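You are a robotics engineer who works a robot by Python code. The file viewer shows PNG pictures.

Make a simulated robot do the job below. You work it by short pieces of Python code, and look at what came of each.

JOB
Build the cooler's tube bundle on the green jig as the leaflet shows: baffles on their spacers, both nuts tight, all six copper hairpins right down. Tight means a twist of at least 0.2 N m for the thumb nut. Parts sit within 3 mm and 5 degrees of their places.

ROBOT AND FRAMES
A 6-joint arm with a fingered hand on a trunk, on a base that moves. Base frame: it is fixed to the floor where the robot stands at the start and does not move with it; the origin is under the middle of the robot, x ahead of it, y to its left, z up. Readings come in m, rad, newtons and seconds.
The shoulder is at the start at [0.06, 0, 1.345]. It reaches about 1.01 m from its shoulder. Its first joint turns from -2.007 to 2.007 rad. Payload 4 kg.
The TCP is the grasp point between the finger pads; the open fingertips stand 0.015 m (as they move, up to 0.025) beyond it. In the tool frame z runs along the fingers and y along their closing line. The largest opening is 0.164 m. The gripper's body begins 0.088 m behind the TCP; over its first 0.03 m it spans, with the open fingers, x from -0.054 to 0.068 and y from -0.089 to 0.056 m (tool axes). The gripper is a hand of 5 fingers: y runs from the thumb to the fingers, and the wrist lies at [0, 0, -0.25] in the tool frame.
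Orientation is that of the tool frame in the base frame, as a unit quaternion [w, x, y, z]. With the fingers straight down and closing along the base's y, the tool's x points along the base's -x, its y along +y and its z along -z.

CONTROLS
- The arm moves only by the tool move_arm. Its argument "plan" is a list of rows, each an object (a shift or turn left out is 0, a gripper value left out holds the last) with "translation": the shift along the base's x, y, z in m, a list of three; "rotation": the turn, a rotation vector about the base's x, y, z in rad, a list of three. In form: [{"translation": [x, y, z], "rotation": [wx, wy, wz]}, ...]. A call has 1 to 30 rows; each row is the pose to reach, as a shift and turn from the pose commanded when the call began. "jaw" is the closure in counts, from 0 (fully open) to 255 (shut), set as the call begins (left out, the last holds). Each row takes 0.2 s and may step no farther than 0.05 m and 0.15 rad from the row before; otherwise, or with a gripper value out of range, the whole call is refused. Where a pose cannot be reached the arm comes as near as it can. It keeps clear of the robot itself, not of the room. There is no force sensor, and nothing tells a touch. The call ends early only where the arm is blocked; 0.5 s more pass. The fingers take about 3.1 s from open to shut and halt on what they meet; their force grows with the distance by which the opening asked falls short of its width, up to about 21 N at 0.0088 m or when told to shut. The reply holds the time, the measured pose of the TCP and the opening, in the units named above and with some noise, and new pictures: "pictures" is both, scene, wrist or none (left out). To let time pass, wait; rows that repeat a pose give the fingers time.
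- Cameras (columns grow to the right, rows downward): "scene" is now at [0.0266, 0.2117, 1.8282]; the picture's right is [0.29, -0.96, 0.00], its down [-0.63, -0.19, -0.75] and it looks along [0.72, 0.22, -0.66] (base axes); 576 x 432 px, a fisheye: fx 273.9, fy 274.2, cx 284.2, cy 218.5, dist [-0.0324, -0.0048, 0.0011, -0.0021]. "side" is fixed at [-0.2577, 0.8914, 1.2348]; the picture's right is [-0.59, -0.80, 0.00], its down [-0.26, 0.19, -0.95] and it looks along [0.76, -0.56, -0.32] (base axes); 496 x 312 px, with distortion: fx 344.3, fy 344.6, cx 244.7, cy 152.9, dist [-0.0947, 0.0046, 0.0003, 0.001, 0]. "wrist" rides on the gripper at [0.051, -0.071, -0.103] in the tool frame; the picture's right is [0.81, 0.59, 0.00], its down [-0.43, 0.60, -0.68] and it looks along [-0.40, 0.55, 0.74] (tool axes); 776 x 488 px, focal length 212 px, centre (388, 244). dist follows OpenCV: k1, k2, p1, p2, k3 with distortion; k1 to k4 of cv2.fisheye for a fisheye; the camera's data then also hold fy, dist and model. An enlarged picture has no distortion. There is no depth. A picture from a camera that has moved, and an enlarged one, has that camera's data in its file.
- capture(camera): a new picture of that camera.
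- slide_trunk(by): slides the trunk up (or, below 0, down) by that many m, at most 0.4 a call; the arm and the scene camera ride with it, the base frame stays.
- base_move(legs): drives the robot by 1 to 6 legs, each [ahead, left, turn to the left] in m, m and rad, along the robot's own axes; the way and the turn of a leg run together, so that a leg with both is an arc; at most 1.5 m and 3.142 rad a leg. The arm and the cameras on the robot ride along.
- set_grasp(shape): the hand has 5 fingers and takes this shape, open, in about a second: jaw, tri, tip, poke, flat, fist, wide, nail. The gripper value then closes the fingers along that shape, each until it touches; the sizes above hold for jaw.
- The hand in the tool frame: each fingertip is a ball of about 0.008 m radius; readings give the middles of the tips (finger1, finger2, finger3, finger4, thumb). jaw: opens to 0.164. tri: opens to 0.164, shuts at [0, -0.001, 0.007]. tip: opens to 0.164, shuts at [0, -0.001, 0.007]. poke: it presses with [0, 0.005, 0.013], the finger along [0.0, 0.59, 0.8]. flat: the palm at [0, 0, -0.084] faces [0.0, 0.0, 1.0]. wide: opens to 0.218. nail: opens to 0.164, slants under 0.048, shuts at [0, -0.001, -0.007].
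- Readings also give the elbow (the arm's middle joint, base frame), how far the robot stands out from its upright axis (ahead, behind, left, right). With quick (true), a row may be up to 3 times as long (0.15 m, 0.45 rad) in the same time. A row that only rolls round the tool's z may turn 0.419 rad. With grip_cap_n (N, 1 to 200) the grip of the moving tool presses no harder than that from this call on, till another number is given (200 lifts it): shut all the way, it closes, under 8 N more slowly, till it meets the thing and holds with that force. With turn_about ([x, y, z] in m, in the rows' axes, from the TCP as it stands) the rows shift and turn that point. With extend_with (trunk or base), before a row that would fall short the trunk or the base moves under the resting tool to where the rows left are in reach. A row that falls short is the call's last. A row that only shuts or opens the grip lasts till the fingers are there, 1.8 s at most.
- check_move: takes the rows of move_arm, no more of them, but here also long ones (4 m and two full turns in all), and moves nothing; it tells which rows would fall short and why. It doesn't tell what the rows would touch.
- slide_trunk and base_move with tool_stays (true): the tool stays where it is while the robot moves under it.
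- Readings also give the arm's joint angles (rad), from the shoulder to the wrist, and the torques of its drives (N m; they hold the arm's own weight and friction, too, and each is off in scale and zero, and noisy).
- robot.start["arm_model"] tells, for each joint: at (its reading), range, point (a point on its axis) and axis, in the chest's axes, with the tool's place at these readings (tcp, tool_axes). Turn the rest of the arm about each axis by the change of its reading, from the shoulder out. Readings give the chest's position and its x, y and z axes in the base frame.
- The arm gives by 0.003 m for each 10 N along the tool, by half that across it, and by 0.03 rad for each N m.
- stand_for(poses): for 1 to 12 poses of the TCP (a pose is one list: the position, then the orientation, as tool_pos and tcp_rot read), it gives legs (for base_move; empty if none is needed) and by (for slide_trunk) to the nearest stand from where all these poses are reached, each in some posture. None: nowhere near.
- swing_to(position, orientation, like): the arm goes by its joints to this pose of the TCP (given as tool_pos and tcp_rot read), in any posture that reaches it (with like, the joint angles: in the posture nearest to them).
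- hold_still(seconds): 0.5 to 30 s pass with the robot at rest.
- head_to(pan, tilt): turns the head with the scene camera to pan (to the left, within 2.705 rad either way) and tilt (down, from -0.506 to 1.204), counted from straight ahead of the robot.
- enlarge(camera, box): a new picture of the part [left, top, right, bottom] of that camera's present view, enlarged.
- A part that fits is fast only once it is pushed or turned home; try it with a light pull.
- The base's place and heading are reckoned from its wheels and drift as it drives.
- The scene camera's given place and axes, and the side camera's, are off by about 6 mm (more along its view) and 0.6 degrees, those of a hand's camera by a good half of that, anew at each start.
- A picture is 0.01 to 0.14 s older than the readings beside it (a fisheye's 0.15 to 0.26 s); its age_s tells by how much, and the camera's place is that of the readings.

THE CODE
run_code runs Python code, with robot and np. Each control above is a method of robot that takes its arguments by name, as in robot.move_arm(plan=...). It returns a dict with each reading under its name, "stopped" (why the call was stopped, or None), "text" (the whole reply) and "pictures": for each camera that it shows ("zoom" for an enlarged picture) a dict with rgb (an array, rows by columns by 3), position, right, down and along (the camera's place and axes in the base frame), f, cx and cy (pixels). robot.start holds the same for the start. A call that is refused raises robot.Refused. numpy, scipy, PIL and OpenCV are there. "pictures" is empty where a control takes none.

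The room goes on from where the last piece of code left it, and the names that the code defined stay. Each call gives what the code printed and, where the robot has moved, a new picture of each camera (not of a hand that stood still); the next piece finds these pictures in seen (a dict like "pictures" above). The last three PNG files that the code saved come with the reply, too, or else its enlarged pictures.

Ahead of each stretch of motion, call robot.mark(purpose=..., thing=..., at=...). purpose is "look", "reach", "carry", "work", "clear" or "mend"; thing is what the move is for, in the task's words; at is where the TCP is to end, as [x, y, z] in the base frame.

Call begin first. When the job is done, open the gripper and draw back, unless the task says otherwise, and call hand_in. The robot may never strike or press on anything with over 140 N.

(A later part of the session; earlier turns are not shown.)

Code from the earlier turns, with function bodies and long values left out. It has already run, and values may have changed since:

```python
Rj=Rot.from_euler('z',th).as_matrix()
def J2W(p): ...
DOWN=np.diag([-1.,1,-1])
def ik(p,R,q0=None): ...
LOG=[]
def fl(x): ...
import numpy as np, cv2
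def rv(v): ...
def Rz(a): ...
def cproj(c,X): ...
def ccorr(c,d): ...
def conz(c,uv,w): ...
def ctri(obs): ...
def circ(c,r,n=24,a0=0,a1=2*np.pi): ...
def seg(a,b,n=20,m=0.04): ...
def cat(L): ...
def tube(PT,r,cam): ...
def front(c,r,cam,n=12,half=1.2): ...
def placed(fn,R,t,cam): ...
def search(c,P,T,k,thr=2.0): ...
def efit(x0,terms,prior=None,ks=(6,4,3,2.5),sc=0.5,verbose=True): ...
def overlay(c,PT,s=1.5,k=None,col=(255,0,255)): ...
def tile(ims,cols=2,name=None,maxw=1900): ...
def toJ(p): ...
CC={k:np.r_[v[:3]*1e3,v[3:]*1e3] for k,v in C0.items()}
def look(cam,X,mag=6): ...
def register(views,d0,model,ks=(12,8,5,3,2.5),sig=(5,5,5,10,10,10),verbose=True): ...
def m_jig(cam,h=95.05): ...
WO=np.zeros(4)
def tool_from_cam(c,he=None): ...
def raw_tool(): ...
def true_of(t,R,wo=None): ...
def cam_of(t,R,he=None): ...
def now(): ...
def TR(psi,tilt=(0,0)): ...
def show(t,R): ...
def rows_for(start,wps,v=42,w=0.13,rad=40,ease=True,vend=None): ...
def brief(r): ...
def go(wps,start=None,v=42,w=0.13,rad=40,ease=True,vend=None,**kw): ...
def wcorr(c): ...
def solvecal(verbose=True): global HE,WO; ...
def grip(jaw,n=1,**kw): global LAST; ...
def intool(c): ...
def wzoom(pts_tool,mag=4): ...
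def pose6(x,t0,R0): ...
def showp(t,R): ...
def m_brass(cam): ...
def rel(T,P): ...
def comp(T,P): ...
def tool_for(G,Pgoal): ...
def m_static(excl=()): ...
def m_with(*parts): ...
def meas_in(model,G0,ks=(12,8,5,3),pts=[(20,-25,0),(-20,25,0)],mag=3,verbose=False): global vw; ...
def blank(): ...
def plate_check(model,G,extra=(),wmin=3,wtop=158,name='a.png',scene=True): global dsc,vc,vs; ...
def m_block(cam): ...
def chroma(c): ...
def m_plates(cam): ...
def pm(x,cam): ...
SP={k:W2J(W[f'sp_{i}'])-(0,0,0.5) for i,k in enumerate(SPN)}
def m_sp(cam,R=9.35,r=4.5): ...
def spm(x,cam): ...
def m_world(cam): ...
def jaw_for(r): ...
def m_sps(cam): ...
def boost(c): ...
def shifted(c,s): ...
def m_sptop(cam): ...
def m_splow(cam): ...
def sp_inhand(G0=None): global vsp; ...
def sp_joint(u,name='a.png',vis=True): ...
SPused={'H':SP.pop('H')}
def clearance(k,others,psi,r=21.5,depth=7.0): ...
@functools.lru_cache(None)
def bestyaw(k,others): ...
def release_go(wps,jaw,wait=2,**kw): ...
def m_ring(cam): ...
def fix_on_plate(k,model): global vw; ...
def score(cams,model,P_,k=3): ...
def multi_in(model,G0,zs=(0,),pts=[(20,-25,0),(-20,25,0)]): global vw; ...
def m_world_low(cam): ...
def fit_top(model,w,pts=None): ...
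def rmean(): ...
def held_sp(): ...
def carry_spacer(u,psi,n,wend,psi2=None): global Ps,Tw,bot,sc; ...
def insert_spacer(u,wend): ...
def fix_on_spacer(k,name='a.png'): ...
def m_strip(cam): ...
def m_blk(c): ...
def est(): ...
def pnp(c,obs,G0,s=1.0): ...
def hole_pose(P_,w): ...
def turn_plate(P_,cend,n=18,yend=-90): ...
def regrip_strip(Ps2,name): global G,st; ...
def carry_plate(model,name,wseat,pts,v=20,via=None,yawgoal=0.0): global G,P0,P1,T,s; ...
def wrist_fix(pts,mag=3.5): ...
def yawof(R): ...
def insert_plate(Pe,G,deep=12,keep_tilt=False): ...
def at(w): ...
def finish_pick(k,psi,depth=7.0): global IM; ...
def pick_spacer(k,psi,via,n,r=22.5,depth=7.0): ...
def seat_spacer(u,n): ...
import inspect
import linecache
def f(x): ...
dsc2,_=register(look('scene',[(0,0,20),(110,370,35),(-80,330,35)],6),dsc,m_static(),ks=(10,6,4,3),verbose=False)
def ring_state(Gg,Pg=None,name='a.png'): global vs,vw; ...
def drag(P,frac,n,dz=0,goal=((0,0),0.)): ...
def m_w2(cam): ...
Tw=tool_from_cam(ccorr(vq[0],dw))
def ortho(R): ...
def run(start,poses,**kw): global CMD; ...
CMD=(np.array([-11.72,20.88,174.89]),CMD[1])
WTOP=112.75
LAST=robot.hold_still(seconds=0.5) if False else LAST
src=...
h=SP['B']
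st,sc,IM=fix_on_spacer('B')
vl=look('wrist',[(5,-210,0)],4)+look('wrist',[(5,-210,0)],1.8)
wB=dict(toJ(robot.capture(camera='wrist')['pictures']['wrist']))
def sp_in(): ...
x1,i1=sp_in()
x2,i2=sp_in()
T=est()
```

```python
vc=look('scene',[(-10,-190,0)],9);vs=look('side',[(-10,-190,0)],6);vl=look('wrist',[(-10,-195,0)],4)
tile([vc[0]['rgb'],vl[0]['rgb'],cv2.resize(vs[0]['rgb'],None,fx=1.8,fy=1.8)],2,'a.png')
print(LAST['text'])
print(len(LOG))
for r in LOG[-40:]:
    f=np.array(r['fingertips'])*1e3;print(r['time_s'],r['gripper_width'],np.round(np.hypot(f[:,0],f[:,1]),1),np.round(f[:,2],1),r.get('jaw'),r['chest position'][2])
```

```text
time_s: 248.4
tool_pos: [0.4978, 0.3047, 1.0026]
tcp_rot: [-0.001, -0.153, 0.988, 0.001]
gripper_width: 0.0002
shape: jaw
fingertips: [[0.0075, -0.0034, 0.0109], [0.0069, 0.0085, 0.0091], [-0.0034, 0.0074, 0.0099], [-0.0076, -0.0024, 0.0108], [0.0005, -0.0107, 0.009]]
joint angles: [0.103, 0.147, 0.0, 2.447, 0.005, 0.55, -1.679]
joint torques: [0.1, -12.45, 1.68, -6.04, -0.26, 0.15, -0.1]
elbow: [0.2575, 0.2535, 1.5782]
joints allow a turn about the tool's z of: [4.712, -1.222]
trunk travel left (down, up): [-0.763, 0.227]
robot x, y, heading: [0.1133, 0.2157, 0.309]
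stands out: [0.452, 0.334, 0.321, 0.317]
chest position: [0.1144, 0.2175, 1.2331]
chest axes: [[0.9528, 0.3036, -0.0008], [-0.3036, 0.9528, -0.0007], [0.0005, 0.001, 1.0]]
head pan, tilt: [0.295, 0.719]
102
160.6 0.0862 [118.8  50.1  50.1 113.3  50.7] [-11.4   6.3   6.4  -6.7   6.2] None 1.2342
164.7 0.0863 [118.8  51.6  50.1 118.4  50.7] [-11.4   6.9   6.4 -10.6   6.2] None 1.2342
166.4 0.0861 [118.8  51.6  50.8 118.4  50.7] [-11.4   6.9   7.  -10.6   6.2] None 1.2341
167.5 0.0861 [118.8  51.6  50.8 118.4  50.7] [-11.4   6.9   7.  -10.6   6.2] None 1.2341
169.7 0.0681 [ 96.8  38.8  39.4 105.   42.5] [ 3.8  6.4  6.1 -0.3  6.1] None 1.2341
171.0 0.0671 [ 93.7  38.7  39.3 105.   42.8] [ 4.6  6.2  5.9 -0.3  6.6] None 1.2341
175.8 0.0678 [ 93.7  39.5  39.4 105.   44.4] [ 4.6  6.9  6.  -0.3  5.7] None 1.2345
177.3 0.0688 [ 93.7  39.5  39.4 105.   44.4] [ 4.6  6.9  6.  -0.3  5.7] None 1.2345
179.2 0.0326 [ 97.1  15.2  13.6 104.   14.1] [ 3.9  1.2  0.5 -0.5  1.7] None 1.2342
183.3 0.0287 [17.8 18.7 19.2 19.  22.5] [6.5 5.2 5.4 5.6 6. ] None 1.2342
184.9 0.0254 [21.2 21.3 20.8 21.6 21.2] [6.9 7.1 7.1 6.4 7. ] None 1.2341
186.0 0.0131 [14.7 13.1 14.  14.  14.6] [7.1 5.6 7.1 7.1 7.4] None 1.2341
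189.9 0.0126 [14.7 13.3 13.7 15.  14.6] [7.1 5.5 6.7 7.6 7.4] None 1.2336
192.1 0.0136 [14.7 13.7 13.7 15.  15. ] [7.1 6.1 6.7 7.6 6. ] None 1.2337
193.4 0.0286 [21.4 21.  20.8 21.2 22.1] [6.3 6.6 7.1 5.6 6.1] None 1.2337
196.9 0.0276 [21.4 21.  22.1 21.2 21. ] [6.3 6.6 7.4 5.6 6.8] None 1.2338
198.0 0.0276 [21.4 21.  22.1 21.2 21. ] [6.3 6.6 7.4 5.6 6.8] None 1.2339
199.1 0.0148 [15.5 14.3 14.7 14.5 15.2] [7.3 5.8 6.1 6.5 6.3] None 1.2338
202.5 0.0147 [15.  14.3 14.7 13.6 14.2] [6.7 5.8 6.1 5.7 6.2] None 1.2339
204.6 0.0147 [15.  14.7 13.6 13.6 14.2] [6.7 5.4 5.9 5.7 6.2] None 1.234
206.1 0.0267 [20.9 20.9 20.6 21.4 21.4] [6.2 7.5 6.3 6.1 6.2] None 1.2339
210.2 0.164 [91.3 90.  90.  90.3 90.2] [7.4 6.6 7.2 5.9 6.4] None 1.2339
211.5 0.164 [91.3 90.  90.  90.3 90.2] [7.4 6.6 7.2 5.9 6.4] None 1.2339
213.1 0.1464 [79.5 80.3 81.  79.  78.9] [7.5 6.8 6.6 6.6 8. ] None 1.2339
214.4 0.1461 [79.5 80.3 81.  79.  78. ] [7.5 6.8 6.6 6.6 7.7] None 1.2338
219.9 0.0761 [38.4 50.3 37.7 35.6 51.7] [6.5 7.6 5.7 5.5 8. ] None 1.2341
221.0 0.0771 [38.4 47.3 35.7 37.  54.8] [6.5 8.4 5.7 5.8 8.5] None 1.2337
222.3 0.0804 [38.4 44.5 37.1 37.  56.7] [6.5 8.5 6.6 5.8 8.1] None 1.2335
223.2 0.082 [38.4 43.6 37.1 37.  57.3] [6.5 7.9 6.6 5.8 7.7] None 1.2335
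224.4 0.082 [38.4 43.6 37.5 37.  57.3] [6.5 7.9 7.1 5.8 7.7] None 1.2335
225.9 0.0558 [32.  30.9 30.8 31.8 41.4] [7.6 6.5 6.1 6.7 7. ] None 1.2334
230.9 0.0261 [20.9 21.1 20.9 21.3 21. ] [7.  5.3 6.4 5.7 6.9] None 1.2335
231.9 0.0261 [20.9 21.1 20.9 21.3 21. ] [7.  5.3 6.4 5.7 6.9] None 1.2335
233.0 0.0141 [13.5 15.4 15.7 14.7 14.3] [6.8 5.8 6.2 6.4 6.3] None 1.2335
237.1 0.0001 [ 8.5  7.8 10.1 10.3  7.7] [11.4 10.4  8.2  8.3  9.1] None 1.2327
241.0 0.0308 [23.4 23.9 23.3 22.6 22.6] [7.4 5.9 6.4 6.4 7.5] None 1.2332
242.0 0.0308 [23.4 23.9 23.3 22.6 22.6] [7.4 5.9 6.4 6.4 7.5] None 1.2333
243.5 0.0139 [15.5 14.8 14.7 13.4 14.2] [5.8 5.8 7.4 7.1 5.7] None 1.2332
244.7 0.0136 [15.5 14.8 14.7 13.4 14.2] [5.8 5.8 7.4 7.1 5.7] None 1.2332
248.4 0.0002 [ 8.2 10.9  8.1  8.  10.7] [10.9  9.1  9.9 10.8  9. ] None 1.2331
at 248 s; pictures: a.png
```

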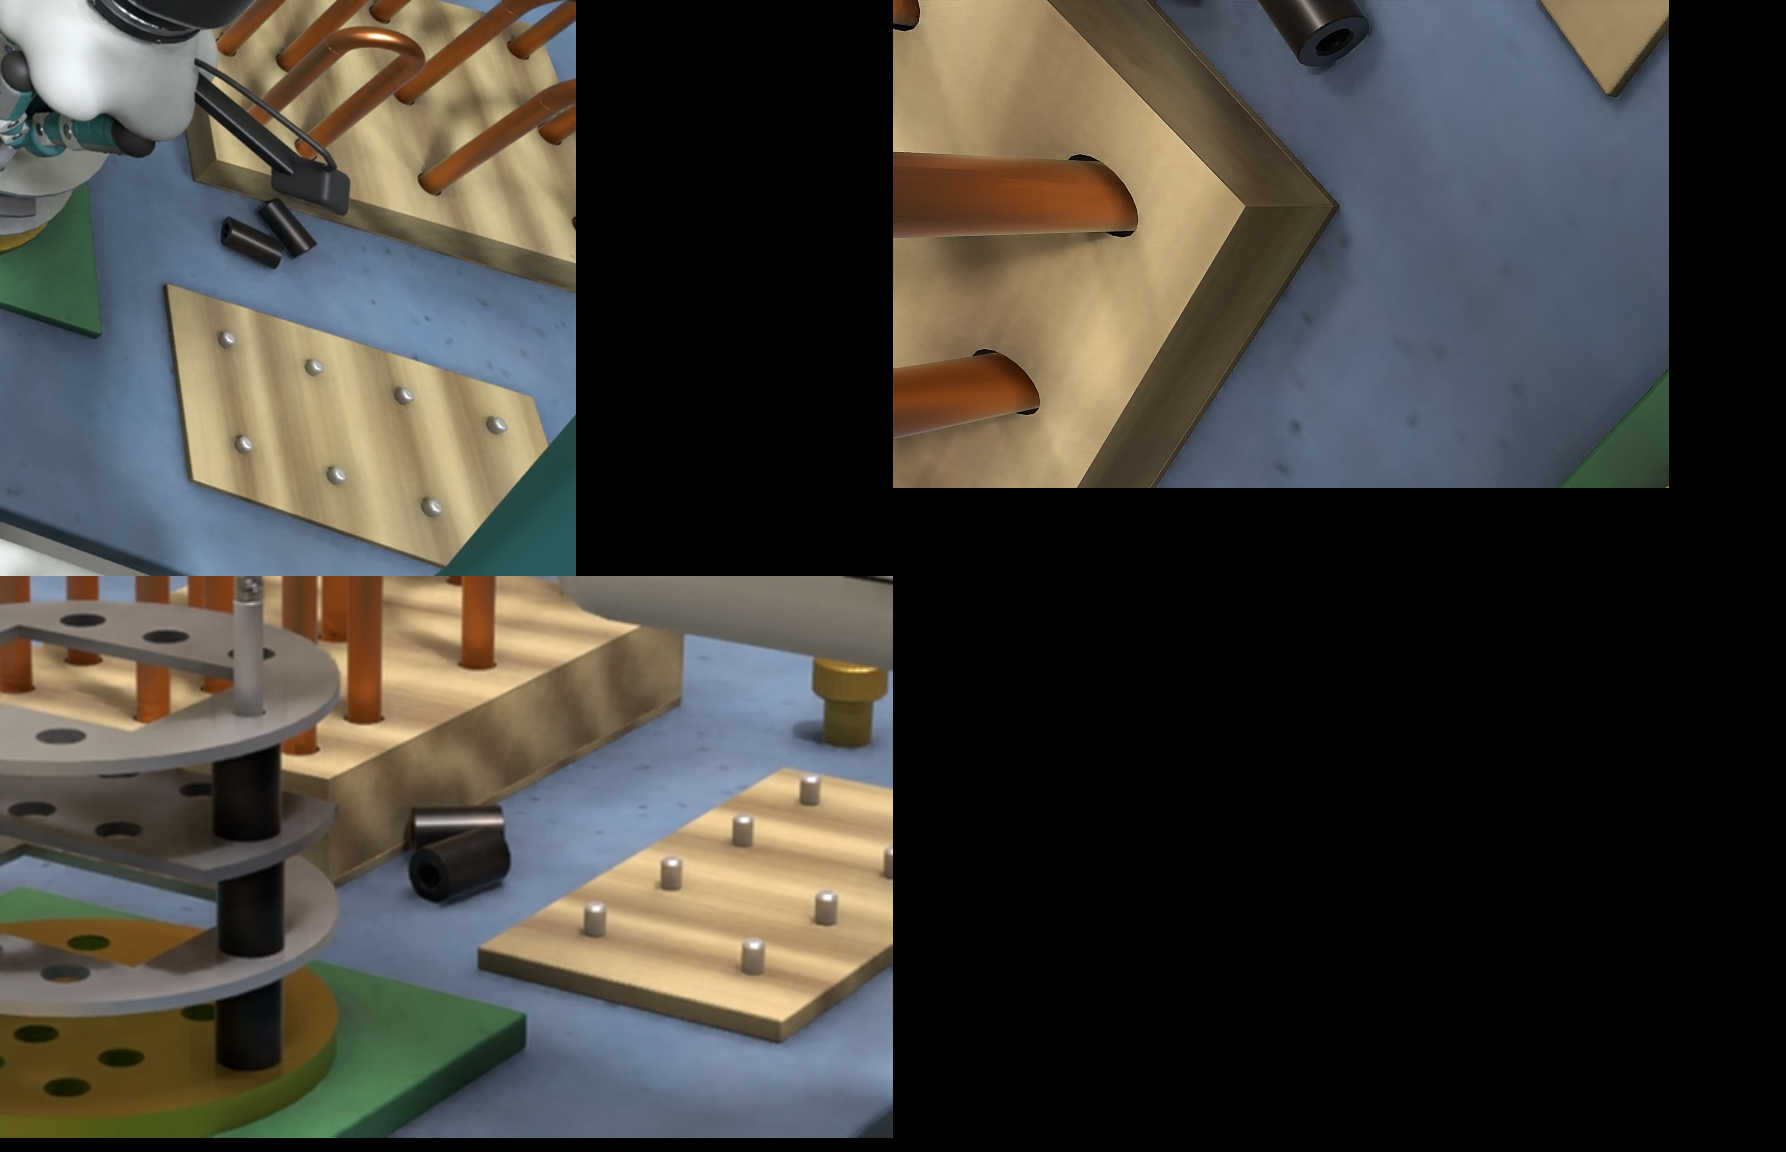

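```python
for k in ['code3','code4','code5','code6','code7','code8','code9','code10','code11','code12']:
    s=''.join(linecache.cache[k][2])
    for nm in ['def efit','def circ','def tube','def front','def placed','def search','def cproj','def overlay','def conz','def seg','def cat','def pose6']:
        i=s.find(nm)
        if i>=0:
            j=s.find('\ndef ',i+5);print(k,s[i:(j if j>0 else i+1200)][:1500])
print(robot.start['arm_model'])
blank()
```

```text
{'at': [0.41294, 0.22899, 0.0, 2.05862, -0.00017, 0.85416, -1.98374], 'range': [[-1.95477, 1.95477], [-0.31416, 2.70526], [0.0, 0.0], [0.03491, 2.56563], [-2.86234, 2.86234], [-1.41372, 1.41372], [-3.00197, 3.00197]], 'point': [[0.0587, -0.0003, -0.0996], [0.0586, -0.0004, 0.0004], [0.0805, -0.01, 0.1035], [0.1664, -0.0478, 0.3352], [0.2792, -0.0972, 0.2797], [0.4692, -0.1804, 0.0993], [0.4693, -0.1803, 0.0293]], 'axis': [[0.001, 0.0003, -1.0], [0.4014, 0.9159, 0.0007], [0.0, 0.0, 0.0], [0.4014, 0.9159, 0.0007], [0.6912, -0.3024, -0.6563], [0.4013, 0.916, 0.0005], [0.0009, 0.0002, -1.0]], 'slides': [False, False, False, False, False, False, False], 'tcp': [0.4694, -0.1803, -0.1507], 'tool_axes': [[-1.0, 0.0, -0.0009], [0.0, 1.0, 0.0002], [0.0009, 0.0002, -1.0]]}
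at 248 s; pictures: z.png
```

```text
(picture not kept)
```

```python
TABLE=-11.0
def m_cyl(c):
    s=1 if c[2]>0 else -1;parts=[tube(seg((0,0,-13),(0,0,13),12),9.27,c),front((0,0,-15*s),9.2,c,14,1.3)]
    if abs(c[2])>15+0.08*np.hypot(c[0],c[1]): parts+=[circ((0,0,15*s),9.2,28),circ((0,0,15*s),4.8,16)]
    else: parts+=[front((0,0,15*s),9.2,c,14,1.3)]
    return cat(parts)
def Rlie(a,el=0): return Rz(a)@rv([0,np.pi/2-el,0])
def mlie(x,cam): return placed(m_cyl,Rlie(x[3]*1e-2),np.array(x[:3],float),cam)
def fit_lie(cams,x0,spread=((0,0,0),)):
    best=None;x0=np.array(x0,float)
    for d in spread:
        xs=x0+(d[0],d[1],0,d[2]);x,sd=efit(xs,[((lambda x,c=c:c),mlie) for c in cams],prior=lambda x:(x-x0)/np.array([8,8,.4,20]),ks=(12,8,5,3),verbose=False);s=0
        for c in cams:
            P_,T_=mlie(x,c['t']);q,n,ok,w=search(c,P_,T_,3);s+=(ok&(np.abs(((cproj(c,P_)-q)*n).sum(1))<1.2)).sum()
        if best is None or s>best[0]: best=(s,x,sd)
    print(' lying fit score',best[0],'centre',np.round(best[1][:3],2),'axis deg',round(np.degrees(best[1][3]*1e-2),1),'sd',np.round(best[2],2));return best[1]
vq=look('wrist',[(0,-20,WTOP),(-60,-80,0),(60,-60,0)],3.5);dw,sd=register(vq,wcorr(vq[0]),lambda c:cat([m_world(c),m_jig(c)]),ks=(12,8,5,3,2.5),sig=(2,2,2,3,3,3));Tw=tool_from_cam(ccorr(vq[0],dw));print(show(*Tw),'est',est()[0])
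vv=look('scene',[(0,0,20),(110,370,35),(-80,330,35)],6);dsc2,_=register(vv,dsc2,m_static(),ks=(10,6,4,3),verbose=False)
cL=[ccorr(vs[0],CC['side']),ccorr(vc[0],dsc2),ccorr(vl[0],dw)]
print(ctri([cL[0],cL[2]],[(428/1.8,(874-576)/1.8),(1333-893,41)]) if False else '',conz(cL[2],np.array([1333-893,41.]),-1.7),conz(cL[0],np.array([428/1.8,(874-576)/1.8]),-1.7),conz(cL[1],np.array([251,243.]),-1.7),conz(cL[1],np.array([287,229.]),-1.7))
sp=[(a,b,c) for a in(-2,0,2) for b in(-2,0,2) for c in(0,)]
xB=fit_lie([boost(c) for c in cL],[-12,-197,-1.7,135],sp);xF=fit_lie([boost(c) for c in cL[:2]],[8,-212,-1.7,63],sp)
ims=[]
for c,s_ in zip(cL,(4,3,1.5)):
    a=overlay(c,cat([mlie(xB,c['t']),mlie(xF,c['t'])]),s_,k=3);p=cproj(c,np.array([-3,-203,-2.]))*s_;x_,y_=int(max(0,p[0]-280)),int(max(0,p[1]-220));ims.append(a[y_:y_+440,x_:x_+560])
tile(ims,3,'a.png');
```

```text
fit: [(255, 265, 0.12), (49, 49, 0.18), (206, 208, 0.12)]
[-60.08   1.38 190.88] yaw 0.03 tilt(mrad) [ 0.6 -0.5] est [-60.8123   0.4694 192.1707]
 [  -5.7053 -182.8728   -1.7   ] [  -6.399  -182.1121   -1.7   ] [ -10.1434 -197.8933   -1.7   ] [   6.1957 -223.2024   -1.7   ]
 lying fit score 150 centre [  -9.01 -197.31   -1.77] axis deg 78.1 sd [0.09 0.05 0.1  0.34]
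Traceback (most recent call last):
  File "code94", line 22, in <module>
    xB=fit_lie([boost(c) for c in cL],[-12,-197,-1.7,135],sp);xF=fit_lie([boost(c) for c in cL[:2]],[8,-212,-1.7,63],sp)
                                                                 ~~~~~~~^^^^^^^^^^^^^^^^^^^^^^^^^^^^^^^^^^^^^^^^^^^^^^^^
  File "code94", line 12, in fit_lie
    xs=x0+(d[0],d[1],0,d[2]);x,sd=efit(xs,[((lambda x,c=c:c),mlie) for c in cams],prior=lambda x:(x-x0)/np.array([8,8,.4,20]),ks=(12,8,5,3),verbose=False);s=0
                                  ~~~~^^^^^^^^^^^^^^^^^^^^^^^^^^^^^^^^^^^^^^^^^^^^^^^^^^^^^^^^^^^^^^^^^^^^^^^^^^^^^^^^^^^^^^^^^^^^^^^^^^^^^^^^^^^^^^^^^^^^
IndexError: boolean index did not match indexed array along axis 0; size of axis is 82 but size of corresponding boolean axis is 52
at 248 s; pictures: 886_zoom.png, 887_zoom.png, 888_zoom.png
```

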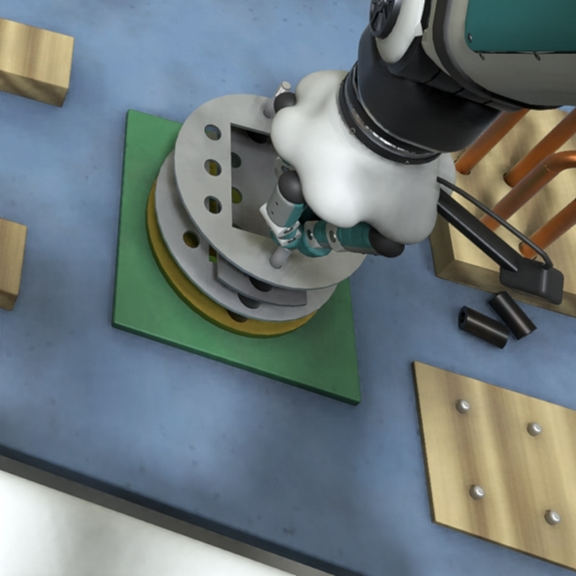

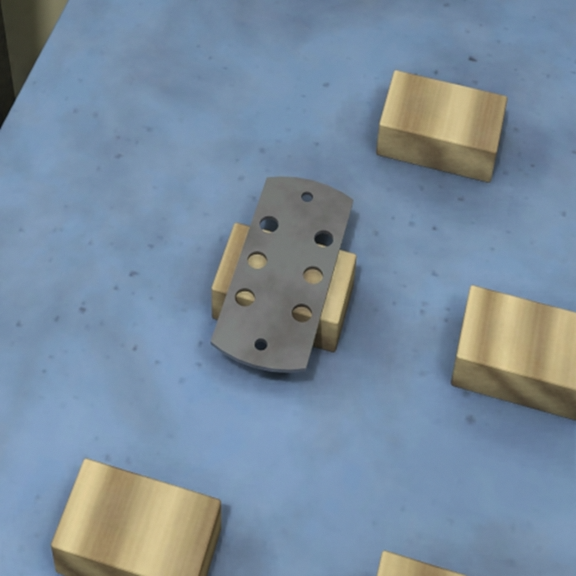

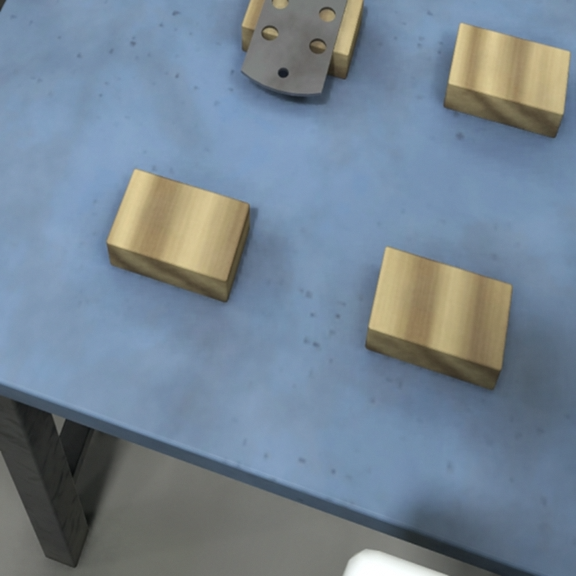

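```python
def m_cyl(c):
    s=1 if c[2]>0 else -1;parts=[tube(seg((0,0,-13),(0,0,13),12),9.27,c),front((0,0,-15*s),9.2,c,14,1.3)]
    if abs(c[2])>15+0.15*np.hypot(c[0],c[1]): parts+=[circ((0,0,15*s),9.2,28),circ((0,0,15*s),4.8,16)]
    else: parts+=[front((0,0,15*s),9.2,c,28,1.3),front((0,0,15*s),9.2,c,16,1.2)]
    return cat(parts)
xF=fit_lie([boost(c) for c in cL[:2]],[6.5,-223,-1.7,70],sp)
ims=[]
for c,s_ in zip(cL,(4,3,1.5)):
    a=overlay(c,cat([mlie(xB,c['t']),mlie(xF,c['t'])]),s_,k=3);p=cproj(c,np.array([-3,-208,-2.]))*s_;x_,y_=int(max(0,p[0]-280)),int(max(0,p[1]-220));ims.append(a[y_:y_+440,x_:x_+560])
tile(ims,3,'a.png');
for uv in [(414,361),(434,521)]: print(conz(ccorr(vv[0],dsc2),np.array(uv,float),-3.5))
```

```text
lying fit score 95 centre [   7.48 -223.56   -2.75] axis deg 37.7 sd [0.13 0.16 0.13 0.76]
[ -51.5492 -140.1709   -3.5   ]
[-156.2348 -138.9112   -3.5   ]
at 248 s; pictures: a.png
```

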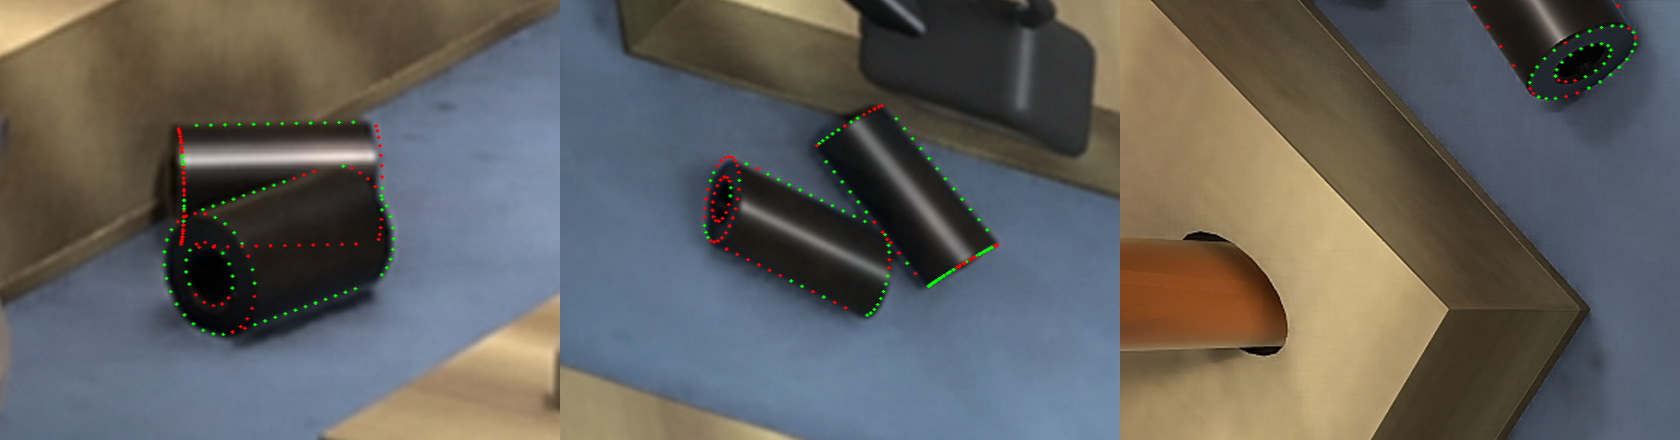

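```python
robot.mark(purpose='mend',thing='fallen spacer',at=fl(J2W((-6,-176,0))))
LAST=robot.set_grasp(shape='poke');LOG.append(LAST);brief(LAST);print(np.round(np.array(LAST['fingertips'])*1e3,1))
vs=look('side',[(-60,0,225)],3.5)+look('side',[(-60,0,185)],8);vc=look('scene',[(-60,0,220)],6)
tile([cv2.resize(vs[0]['rgb'],None,fx=1.9,fy=1.9),cv2.resize(vs[1]['rgb'],None,fx=1.9,fy=1.9),vc[0]['rgb']],2,'a.png');
```

```text
t 250.0 stopped None open 0.0002 q [0.105, 0.145, 0.0, 2.447, 0.005, 0.552, -1.681] tau [-0.56, -11.93, 1.7, -6.09, -0.24, 0.03, -0.04] chest z 1.2332
[[ 23.1  -7.8 -27.8]
 [ 14.5  20.7 -30.1]
 [-13.6  20.7 -29.2]
 [-23.   -6.5 -29.1]
 [ -0.1   1.1   6.1]]
at 250 s; pictures: scene, wrist, side, a.png
```

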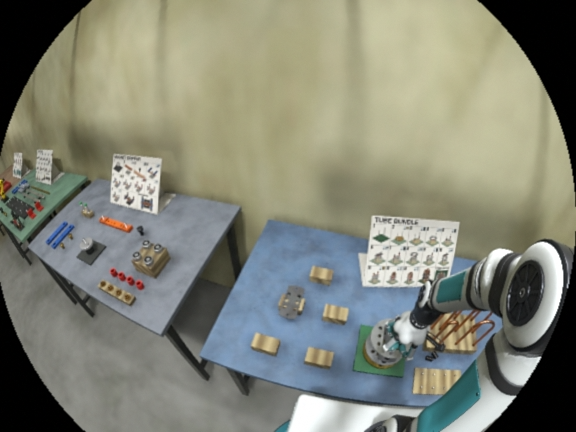

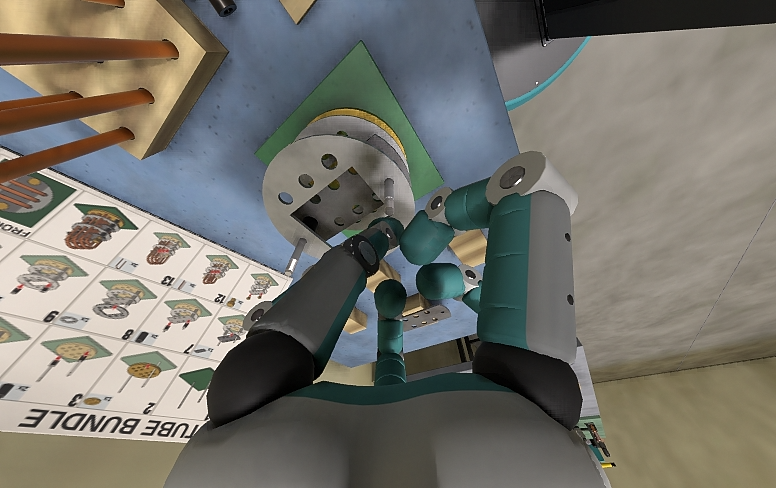

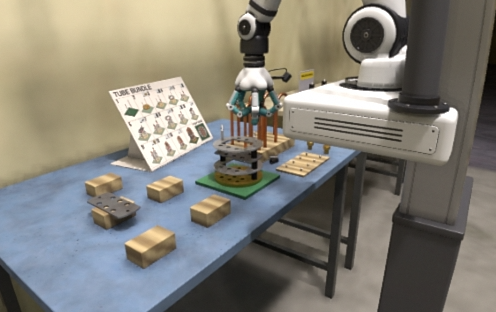

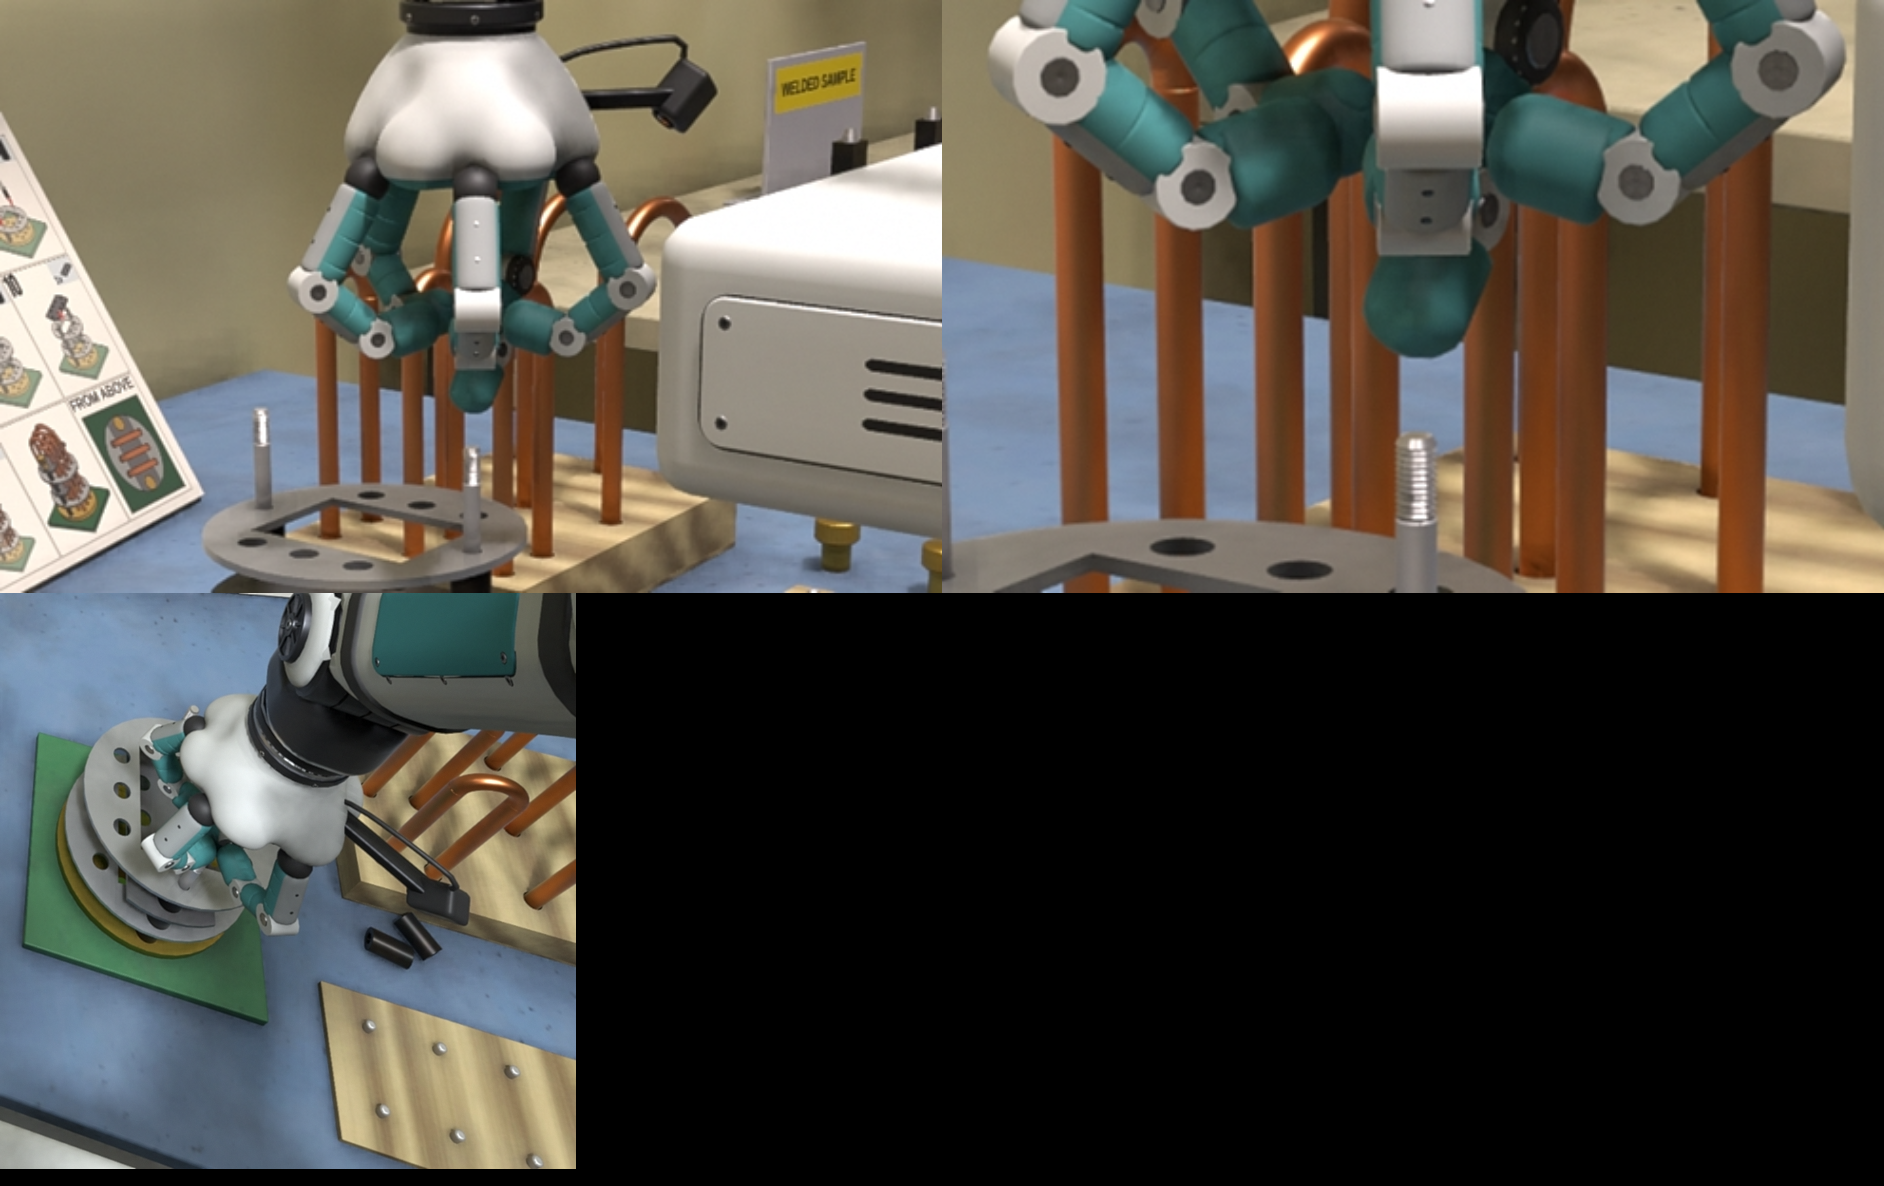

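```python
FA=np.radians([-18,54,126,198,-90])
def finger_jaw(r,z=7.):
    sl=np.radians(np.interp(r,[8,15,45,81,90],[45,45,33,15,5]));tip=np.array([r,z]);dip=tip+22*np.array([np.sin(sl),-np.cos(sl)]);b=np.array([48.5,-92.])
    d=dip-b;L=np.linalg.norm(d);L=min(L,88.4);a=(55.5**2-33**2+L*L)/(2*L);hh=np.sqrt(max(0,55.5**2-a*a));e=d/np.linalg.norm(d);pip=b+a*e+hh*np.array([e[1],-e[0]])
    return [b,pip,dip,tip]
def hand_pts(shape,r=None,camera=True):
    P=[];Rr=[];lab=[]
    for i,a in enumerate(FA):
        if shape=='poke': ch=[(48.5,-92),(74,-43),(47,-23),(24,-29)] if i<4 else [(48.5,-92),(34,-38),(13,-11),(-.5,6.5)]
        else: ch=finger_jaw(r if np.isscalar(r) else r[i])
        ch=np.array(ch,float)
        for j in range(3):
            for s in np.linspace(0,1,8 if j==0 else 5,endpoint=(j==2)):
                q=ch[j]*(1-s)+ch[j+1]*s;P.append((q[0]*np.cos(a),q[0]*np.sin(a),q[1]));Rr.append(10.5 if j<2 else 10-1.8*s);lab.append(f'f{i+1}.{j}')
        for z,rr,ra in((-103,40,18),(-125,30,22)): P.append((rr*np.cos(a),rr*np.sin(a),z));Rr.append(ra);lab.append('palm')
    for z in np.arange(-125,-300,-15): P.append((0,0,z));Rr.append(41);lab.append('wrist')
    if camera:
        for s in np.linspace(.5,1,5): P.append((56*s,-78*s,-125+10*s));Rr.append(10 if s<1 else 22);lab.append('cam')
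    return np.array(P),np.array(Rr),lab
def sd_box(P,lo,hi):
    c=(np.array(lo)+hi)/2;q=np.abs(P-c)-(np.array(hi)-lo)/2;return np.linalg.norm(np.maximum(q,0),axis=1)+np.minimum(q.max(1),0)
def sd_cyl(P,c,r,z0,z1):
    q=np.c_[np.hypot(P[:,0]-c[0],P[:,1]-c[1])-r,np.abs(P[:,2]-(z0+z1)/2)-(z1-z0)/2];return np.linalg.norm(np.maximum(q,0),axis=1)+np.minimum(q.max(1),0)
def sd_pin(P,u,vc_,hw,ztop,rt=5.6):
    zc=ztop-rt-hw;dv=P[:,1]-vc_;dz=np.maximum(P[:,2]-zc,0);return np.hypot(np.hypot(dv,dz)-hw,P[:,0]-u)-rt
PEGS=[(u,v) for u in(-76,-131) for v in(-172,-221,-270,-320)]
RACK={('n',49):1,('n',109):1,('n',169):1,('w',49):1,('w',109):1,('w',169):1};NUTS=[(-46.2,-410.5),(-120.6,-398.5)]
def env(P,extra=None):
    D={'table':P[:,2]-TABLE,'board':sd_box(P,(-156,-349,-11),(-51.3,-139.5,-3.5)),'pegs':np.min([sd_cyl(P,c,3.8,-4,7) for c in PEGS],0),'rack':sd_box(P,(24.8,-415,-11),(193,-170.5,27.8)),
       'jig':sd_box(P,(-95,-95,-11),(95,95,.75)),'stack':np.minimum(sd_cyl(P,(0,0),75,0,WTOP),np.min([sd_cyl(P,(u,0),4,0,161) for u in(-60,60)],0))}
    if RACK: D['pins']=np.min([sd_pin(P,u,-210.5,20,187) if k=='n' else sd_pin(P,u,-350.5,45,212) for k,u in RACK],0)
    if NUTS: D['nuts']=np.min([sd_cyl(P,c,13.5,-11,19.5) for c in NUTS],0)
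    if extra: D.update({k:f(P) for k,f in extra.items()})
    return D
def clear_of(T,H,skip=(),extra=None):
    P=T[0]+H[0]@T[1].T;best=(99,'','')
    for k,d in env(P,extra).items():
        d=d-H[1]
        for lb,ob in skip:
            if ob==k: d=np.where([l==lb for l in H[2]],99,d)
        i=d.argmin()
        if d[i]<best[0]: best=(round(d[i],1),k,H[2][i])
    return best
def sd_lie(x):
    R=Rlie(x[3]*1e-2);return lambda P:sd_cyl((P-x[:3])@R,(0,0),9.3,-15,15)
def RT(psi,az,th):
    """yaw psi, then the top of the hand leans by th toward the J direction az"""
    a=np.radians(az);return rv(np.radians(th)*np.array([-np.sin(a),np.cos(a),0]))@TR(psi)
def search_or(H,tip,balls,lab,psis,azs,ths,extra=None,top=4):
    out=[]
    for ps in psis:
        for az in azs:
            for th in ths:
                R=RT(ps,az,th);c=min(clear_of((np.array(b)-R@tip,R),H,[(lab,'table'),(lab,'rack'),(lab,'board')],extra) for b in balls);out.append((c,ps,az,th))
    out.sort(key=lambda o:-o[0][0]+0.08*o[3]);return out[:top]
HP=hand_pts('poke');tp=np.array([0,.5,6.5])
bB=[(11,-201,-1),(-8,-197,-1),(-24,-194,-1)];bF=[(13,-244,-1),(0,-226,-1),(-15,-208,-1)]
print('poke B',search_or(HP,tp,bB,'f5.2',range(-40,130,15),range(120,241,30),(10,15,20,25,30)))
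print('poke F',search_or(HP,tp,bF,'f5.2',range(-40,130,15),range(120,241,30),(10,15,20,25,30)))
for r in (30,45,60,80):
    H=hand_pts('jaw',r);tj=np.array([r*np.cos(FA[3]),r*np.sin(FA[3]),7])
    print('jaw',r,'B',search_or(H,tj,bB,'f4.2',range(-12,50,12),(-60,-30,0,30,60),(0,6,12,18),top=2),'\n      F',search_or(H,tj,bF,'f4.2',range(-12,50,12),(-60,-30,0,30,60),(0,6,12,18),top=2))
blank()
```

```text
poke B [((np.float64(-0.4), 'board', 'f2.2'), 50, 180, 25), ((np.float64(-0.9), 'pins', 'f4.1'), -25, 180, 20), ((np.float64(-0.6), 'board', 'f1.2'), -25, 180, 25), ((np.float64(-1.5), 'rack', 'f3.2'), 5, 180, 15)]
poke F [((np.float64(-3.0), 'pegs', 'f1.1'), 5, 210, 25), ((np.float64(-3.7), 'pegs', 'f1.1'), -10, 210, 20), ((np.float64(-4.1), 'rack', 'f5.1'), 110, 180, 25), ((np.float64(-4.6), 'pins', 'f4.1'), 5, 180, 20)]
jaw 30 B [((np.float64(-11.7), 'rack', 'f4.1'), -12, -60, 0), ((np.float64(-11.7), 'rack', 'f4.1'), -12, -30, 0)] 
      F [((np.float64(-13.7), 'rack', 'f4.1'), -12, -60, 0), ((np.float64(-13.7), 'rack', 'f4.1'), -12, -30, 0)]
jaw 45 B [((np.float64(-9.5), 'rack', 'f4.1'), -12, -60, 0), ((np.float64(-9.5), 'rack', 'f4.1'), -12, -30, 0)] 
      F [((np.float64(-11.5), 'rack', 'f4.1'), -12, -60, 0), ((np.float64(-11.5), 'rack', 'f4.1'), -12, -30, 0)]
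jaw 60 B [((np.float64(-6.9), 'pegs', 'f3.2'), 48, -60, 0), ((np.float64(-6.9), 'pegs', 'f3.2'), 48, -30, 0)] 
      F [((np.float64(-8.3), 'rack', 'f4.1'), -12, -60, 0), ((np.float64(-8.3), 'rack', 'f4.1'), -12, -30, 0)]
jaw 80 B [((np.float64(-3.4), 'rack', 'f4.1'), -12, -30, 6), ((np.float64(-3.4), 'rack', 'f4.1'), 48, -30, 6)] 
      F [((np.float64(-4.7), 'board', 'f5.2'), -12, -60, 6), ((np.float64(-4.7), 'board', 'f3.2'), 48, 60, 6)]
at 250 s; pictures: z.png
```

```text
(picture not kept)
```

```python
def rake_balls(x,s,beta,trav,side=1,n=4):
    a=x[3]*1e-2;e=np.array([np.cos(a),np.sin(a),0]);nn=np.array([-np.sin(a),np.cos(a),0])*side;b=np.radians(beta)
    p=np.array([x[0],x[1],-1.8])+s*e-nn*(17.8*np.cos(b))+(0,0,17.8*np.sin(b));return [p-nn*2.5]+[p+nn*t for t in np.linspace(0,trav,n)]
for nm,x,s,tr in (('B',xB,0,24),('F',xF,0,45),('F',xF,-4,45)):
    for beta in (20,30):
        bb=rake_balls(x,s,beta,tr);print(nm,s,beta,np.round(bb[0],1),np.round(bb[-1],1))
        for o in search_or(HP,tp,bb,'f5.2',range(-40,56,5),range(135,241,15),(15,20,25,30,35),top=3): print('    ',o)
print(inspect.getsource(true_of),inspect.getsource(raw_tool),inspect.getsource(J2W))
blank()
```

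```text
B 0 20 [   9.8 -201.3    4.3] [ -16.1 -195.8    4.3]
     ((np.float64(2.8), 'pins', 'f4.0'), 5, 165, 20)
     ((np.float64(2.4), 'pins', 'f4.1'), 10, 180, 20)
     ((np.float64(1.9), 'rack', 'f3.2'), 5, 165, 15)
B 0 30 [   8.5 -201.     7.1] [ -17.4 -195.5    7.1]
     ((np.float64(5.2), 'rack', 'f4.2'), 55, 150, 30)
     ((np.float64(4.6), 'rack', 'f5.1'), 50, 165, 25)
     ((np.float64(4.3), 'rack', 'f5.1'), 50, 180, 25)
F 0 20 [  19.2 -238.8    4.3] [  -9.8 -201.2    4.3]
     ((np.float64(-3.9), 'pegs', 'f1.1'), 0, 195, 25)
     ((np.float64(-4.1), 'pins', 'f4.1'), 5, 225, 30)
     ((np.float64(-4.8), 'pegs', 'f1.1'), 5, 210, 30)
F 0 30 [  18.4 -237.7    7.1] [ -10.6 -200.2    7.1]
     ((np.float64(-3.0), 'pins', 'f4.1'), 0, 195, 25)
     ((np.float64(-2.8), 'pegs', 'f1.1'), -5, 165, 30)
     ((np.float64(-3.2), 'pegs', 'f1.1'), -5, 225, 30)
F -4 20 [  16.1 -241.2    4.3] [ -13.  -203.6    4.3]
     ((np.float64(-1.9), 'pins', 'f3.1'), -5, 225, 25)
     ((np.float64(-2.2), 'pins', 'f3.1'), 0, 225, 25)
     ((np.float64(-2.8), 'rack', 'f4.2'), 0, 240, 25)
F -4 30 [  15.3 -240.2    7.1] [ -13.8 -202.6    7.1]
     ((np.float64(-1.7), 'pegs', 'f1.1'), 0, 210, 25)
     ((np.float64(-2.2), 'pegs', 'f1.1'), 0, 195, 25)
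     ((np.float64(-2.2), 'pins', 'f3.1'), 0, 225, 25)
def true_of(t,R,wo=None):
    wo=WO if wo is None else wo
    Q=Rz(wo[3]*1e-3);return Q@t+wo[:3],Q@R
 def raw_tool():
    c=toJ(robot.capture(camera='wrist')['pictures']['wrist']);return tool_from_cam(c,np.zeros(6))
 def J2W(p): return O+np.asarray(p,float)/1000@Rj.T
at 250 s; pictures: z.png
```

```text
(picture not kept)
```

```python
def ikJ(T,q0=None):
    Cx=np.array(LAST['chest axes']).T;cp=np.array(LAST['chest position']);Q=Rz(-WO[3]*1e-3)
    p=J2W(Q@(np.array(T[0])-WO[:3]));R=Rj@Q@T[1]
    return ik(Cx.T@(p-cp),Cx.T@R,LAST['joint angles'] if q0 is None else q0)
print(ikJ(est()),LAST['joint angles'])
def path_q(poses,q0=None,show_=True):
    q=np.array(LAST['joint angles'] if q0 is None else q0);Q=[q]
    for T in poses:
        q,e=ikJ(T,q);Q.append(q);assert e<1e-3
    Q=np.array(Q);print('  q end',np.round(Q[-1],2),'max step',np.round(np.abs(np.diff(Q,axis=0)).max(0),2),'min',np.round(Q.min(0),2)[3:],'max',np.round(Q.max(0),2)[3:]);return Q
bb=rake_balls(xB,0,30,26)
for o in search_or(HP,tp,bb,'f5.2',range(-40,48,4),(145,150,155,165),(15,18,21,24,27,30),top=8):
    R=RT(*o[1:]);q,e=ikJ((bb[0]-R@tp,R),[.55,.6,0,2.2,0,-.2,-2.2]);q2,e=ikJ((bb[-1]-R@tp,R),q);print(o,np.round(q,2),np.round(q2,2))
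for th in (0,5,10,15,20,25):
    R=RT(5,150,th);print(th,np.round(ikJ((bb[0]-R@tp,R),[.55,.6,0,2.2,0,.2,-2.2])[0],2))
blank()
```

```text
(array([ 0.1023,  0.1431, -0.    ,  2.4466,  0.0007,  0.5523, -1.6726]), np.float64(2.799412784915134e-10)) [0.105, 0.145, 0.0, 2.447, 0.005, 0.552, -1.681]
((np.float64(2.8), 'pins', 'f4.2'), 44, 145, 21) [ 0.51  0.8   0.    2.21  0.16 -0.23 -3.01] [ 0.54  0.78 -0.    2.28  0.1  -0.28 -2.97]
((np.float64(2.2), 'pins', 'f4.1'), 4, 165, 15) [ 0.58  0.79  0.    2.14 -1.14 -0.09 -1.07] [ 0.6   0.77 -0.    2.21 -0.77 -0.12 -1.47]
((np.float64(2.6), 'pins', 'f4.1'), 4, 165, 21) [ 0.6   0.8  -0.    2.2  -0.54 -0.23 -1.69] [ 0.63  0.78  0.    2.27 -0.48 -0.28 -1.78]
((np.float64(2.3), 'pins', 'f4.1'), 4, 165, 18) [ 0.59  0.79 -0.    2.17 -0.7  -0.15 -1.52] [ 0.61  0.77 -0.    2.24 -0.56 -0.2  -1.68]
((np.float64(2.5), 'pins', 'f4.2'), 44, 150, 21) [ 0.53  0.79 -0.    2.21 -0.01 -0.23 -2.86] [ 0.56  0.78 -0.    2.28 -0.04 -0.28 -2.85]
((np.float64(2.7), 'pins', 'f4.1'), 4, 165, 24) [ 0.61  0.81  0.    2.22 -0.46 -0.31 -1.78] [ 0.64  0.79  0.    2.29 -0.43 -0.37 -1.84]
((np.float64(2.5), 'pegs', 'f1.1'), -28, 165, 24) [ 0.61  0.81  0.    2.22 -0.46 -0.31 -1.22] [ 0.64  0.79 -0.    2.29 -0.43 -0.37 -1.29]
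((np.float64(2.5), 'pegs', 'f2.1'), 44, 165, 24) [ 0.61  0.81  0.    2.22 -0.46 -0.31 -2.47] [ 0.64  0.79 -0.    2.29 -0.43 -0.37 -2.54]
0 [ 0.53  0.84 -0.    1.95  0.    0.36 -2.19]
5 [ 0.53  0.82 -0.    2.02  0.    0.22 -2.19]
10 [ 0.53  0.8   0.    2.08  0.02  0.08 -2.21]
15 [ 0.53  0.79 -0.    2.14 -0.04 -0.06 -2.15]
20 [ 0.53  0.79 -0.    2.2  -0.02 -0.2  -2.17]
25 [ 0.53  0.81  0.    2.24 -0.01 -0.34 -2.18]
at 250 s; pictures: z.png
```

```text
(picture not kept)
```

```python
for nm,x,s,tr in (('B',xB,0,26),('F',xF,-3,45)):
  for beta in (20,30):
    bb=rake_balls(x,s,beta,tr)
    for r in (70,90):
        H=hand_pts('jaw',r);tj=np.array([r*np.cos(FA[3]),r*np.sin(FA[3]),7])
        print(nm,beta,r,search_or(H,tj,bb,'f4.2',range(-30,50,6),(-90,-60,-30,0,30,60,90),(0,3,6,9),top=3))
blank()
```

```text
B 20 70 [((np.float64(-1.4), 'pegs', 'f5.2'), -30, -60, 3), ((np.float64(-2.2), 'rack', 'f4.1'), -6, -90, 0), ((np.float64(-2.2), 'rack', 'f4.1'), -6, -60, 0)]
B 20 90 [((np.float64(4.4), 'board', 'f5.2'), 24, 30, 3), ((np.float64(4.1), 'board', 'f5.2'), 30, 30, 3), ((np.float64(3.7), 'table', 'f3.2'), 24, 60, 6)]
B 30 70 [((np.float64(0.4), 'rack', 'f4.1'), -6, -90, 0), ((np.float64(0.4), 'rack', 'f4.1'), -6, -60, 0), ((np.float64(0.4), 'rack', 'f4.1'), -6, -30, 0)]
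B 30 90 [((np.float64(6.9), 'board', 'f5.2'), 30, 30, 3), ((np.float64(6.5), 'table', 'f3.2'), 24, 60, 6), ((np.float64(6.0), 'pegs', 'f5.2'), 24, 30, 3)]
F 20 70 [((np.float64(-6.1), 'rack', 'f4.1'), -30, -90, 0), ((np.float64(-6.1), 'rack', 'f4.1'), -30, -60, 0), ((np.float64(-6.1), 'rack', 'f4.1'), -30, -30, 0)]
F 20 90 [((np.float64(-0.6), 'rack', 'f4.1'), 0, -90, 0), ((np.float64(-0.6), 'rack', 'f4.1'), 0, -60, 0), ((np.float64(-0.6), 'rack', 'f4.1'), 0, -30, 0)]
F 30 70 [((np.float64(-3.3), 'rack', 'f4.1'), -30, -90, 0), ((np.float64(-3.3), 'rack', 'f4.1'), -30, -60, 0), ((np.float64(-3.3), 'rack', 'f4.1'), -30, -30, 0)]
F 30 90 [((np.float64(1.6), 'rack', 'f4.1'), 18, -90, 0), ((np.float64(1.6), 'rack', 'f4.1'), 18, -60, 0), ((np.float64(1.6), 'rack', 'f4.1'), 18, -30, 0)]
at 250 s; pictures: z.png
```

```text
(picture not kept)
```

```python
LAST=robot.set_grasp(shape='jaw');LOG.append(LAST);print(np.round(np.array(LAST['fingertips'])*1e3,1).tolist())
H90=hand_pts('jaw',90);tj=np.array([90*np.cos(FA[3]),90*np.sin(FA[3]),7]);Rk=RT(27,30,3)
bb=rake_balls(xB,0,25,17);p0=bb[0]-Rk@tj;print(p0,bb[0])
def chk(start,poses,H,skip=(),extra=None,sub=3):
    al=[start]+list(poses);best=(99,)
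    for a,b_ in zip(al[:-1],al[1:]):
        for s in np.linspace(0,1,sub+1)[1:]: best=min(best,clear_of((a[0]*(1-s)+b_[0]*s,b_[1]),H,skip,extra))
    print('  clearance',best);return best[0]
T=est();rows=rows_for(T,[((-66,-40,205),TR(5)),((p0[0]-4,p0[1],195),RT(24,30,1)),(p0+(0,0,90),Rk),(p0+(0,0,22),Rk)],v=42,rad=35)
assert chk(T,rows,H90)>3;path_q(rows)
robot.mark(purpose='mend',thing='fallen spacer, rolled clear of the rack',at=fl(J2W(bb[-1]-Rk@tj)))
run(T,rows,jaw=0);assert LAST['stopped'] is None
def m_rack(cam): return cat([seg((25.2,-172,27.7),(25.2,-400,27.7),40),seg((26,-170.8,27.7),(190,-170.8,27.7),20),seg((-51.3,-141,-3.5),(-51.3,-345,-3.5),40),seg((-52,-139.7,-3.5),(-154,-139.7,-3.5),20)])
vl=look('wrist',[(-9,-200,0),(-40,-130,0),(0,-40,40)],4);c=ccorr(vl[0],wcorr(vl[0]))
tile([overlay(ccorr(v,wcorr(v)),cat([mlie(xB,c['t']),mlie(xF,c['t']),m_rack(0),m_jig(0)]),1) for v in vl],2,'a.png');
```

```text
[[82.2, -26.3, 7.8], [50.5, 68.9, 7.5], [-50.6, 69.2, 6.8], [-82.4, -27.5, 8.0], [0.0, -85.3, 8.4]]
[ -79.2478 -214.9805   17.1104] [   9.2271 -201.1421    5.7226]
  clearance (np.float64(7.1), 'rack', 'f4.2')
  q end [ 0.64  0.7   0.    2.16 -0.16  0.3  -2.53] max step [0.11 0.11 0.   0.05 0.04 0.08 0.18] min [ 2.16 -0.16  0.3  -2.62] max [ 2.45  0.    0.61 -1.68]
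t 253.9 stopped None open 0.1637 q [0.648, 0.696, 0.0, 2.171, -0.164, 0.3, -2.529] tau [-0.29, -18.73, 1.83, -3.98, -0.19, 0.03, -0.07] chest z 1.2329
  now [ -81.66 -214.77   39.14] yaw 26.98 tilt(mrad) [-24.7  48. ]
  aim [ -79.25 -214.98   39.11] yaw 27.00 tilt(mrad) [-26.2  45.3] | now-cmd [-2.17 -1.01  0.28] [ 2.8 -2.2 -0.4]
at 254 s; pictures: scene, wrist, side, a.png
```

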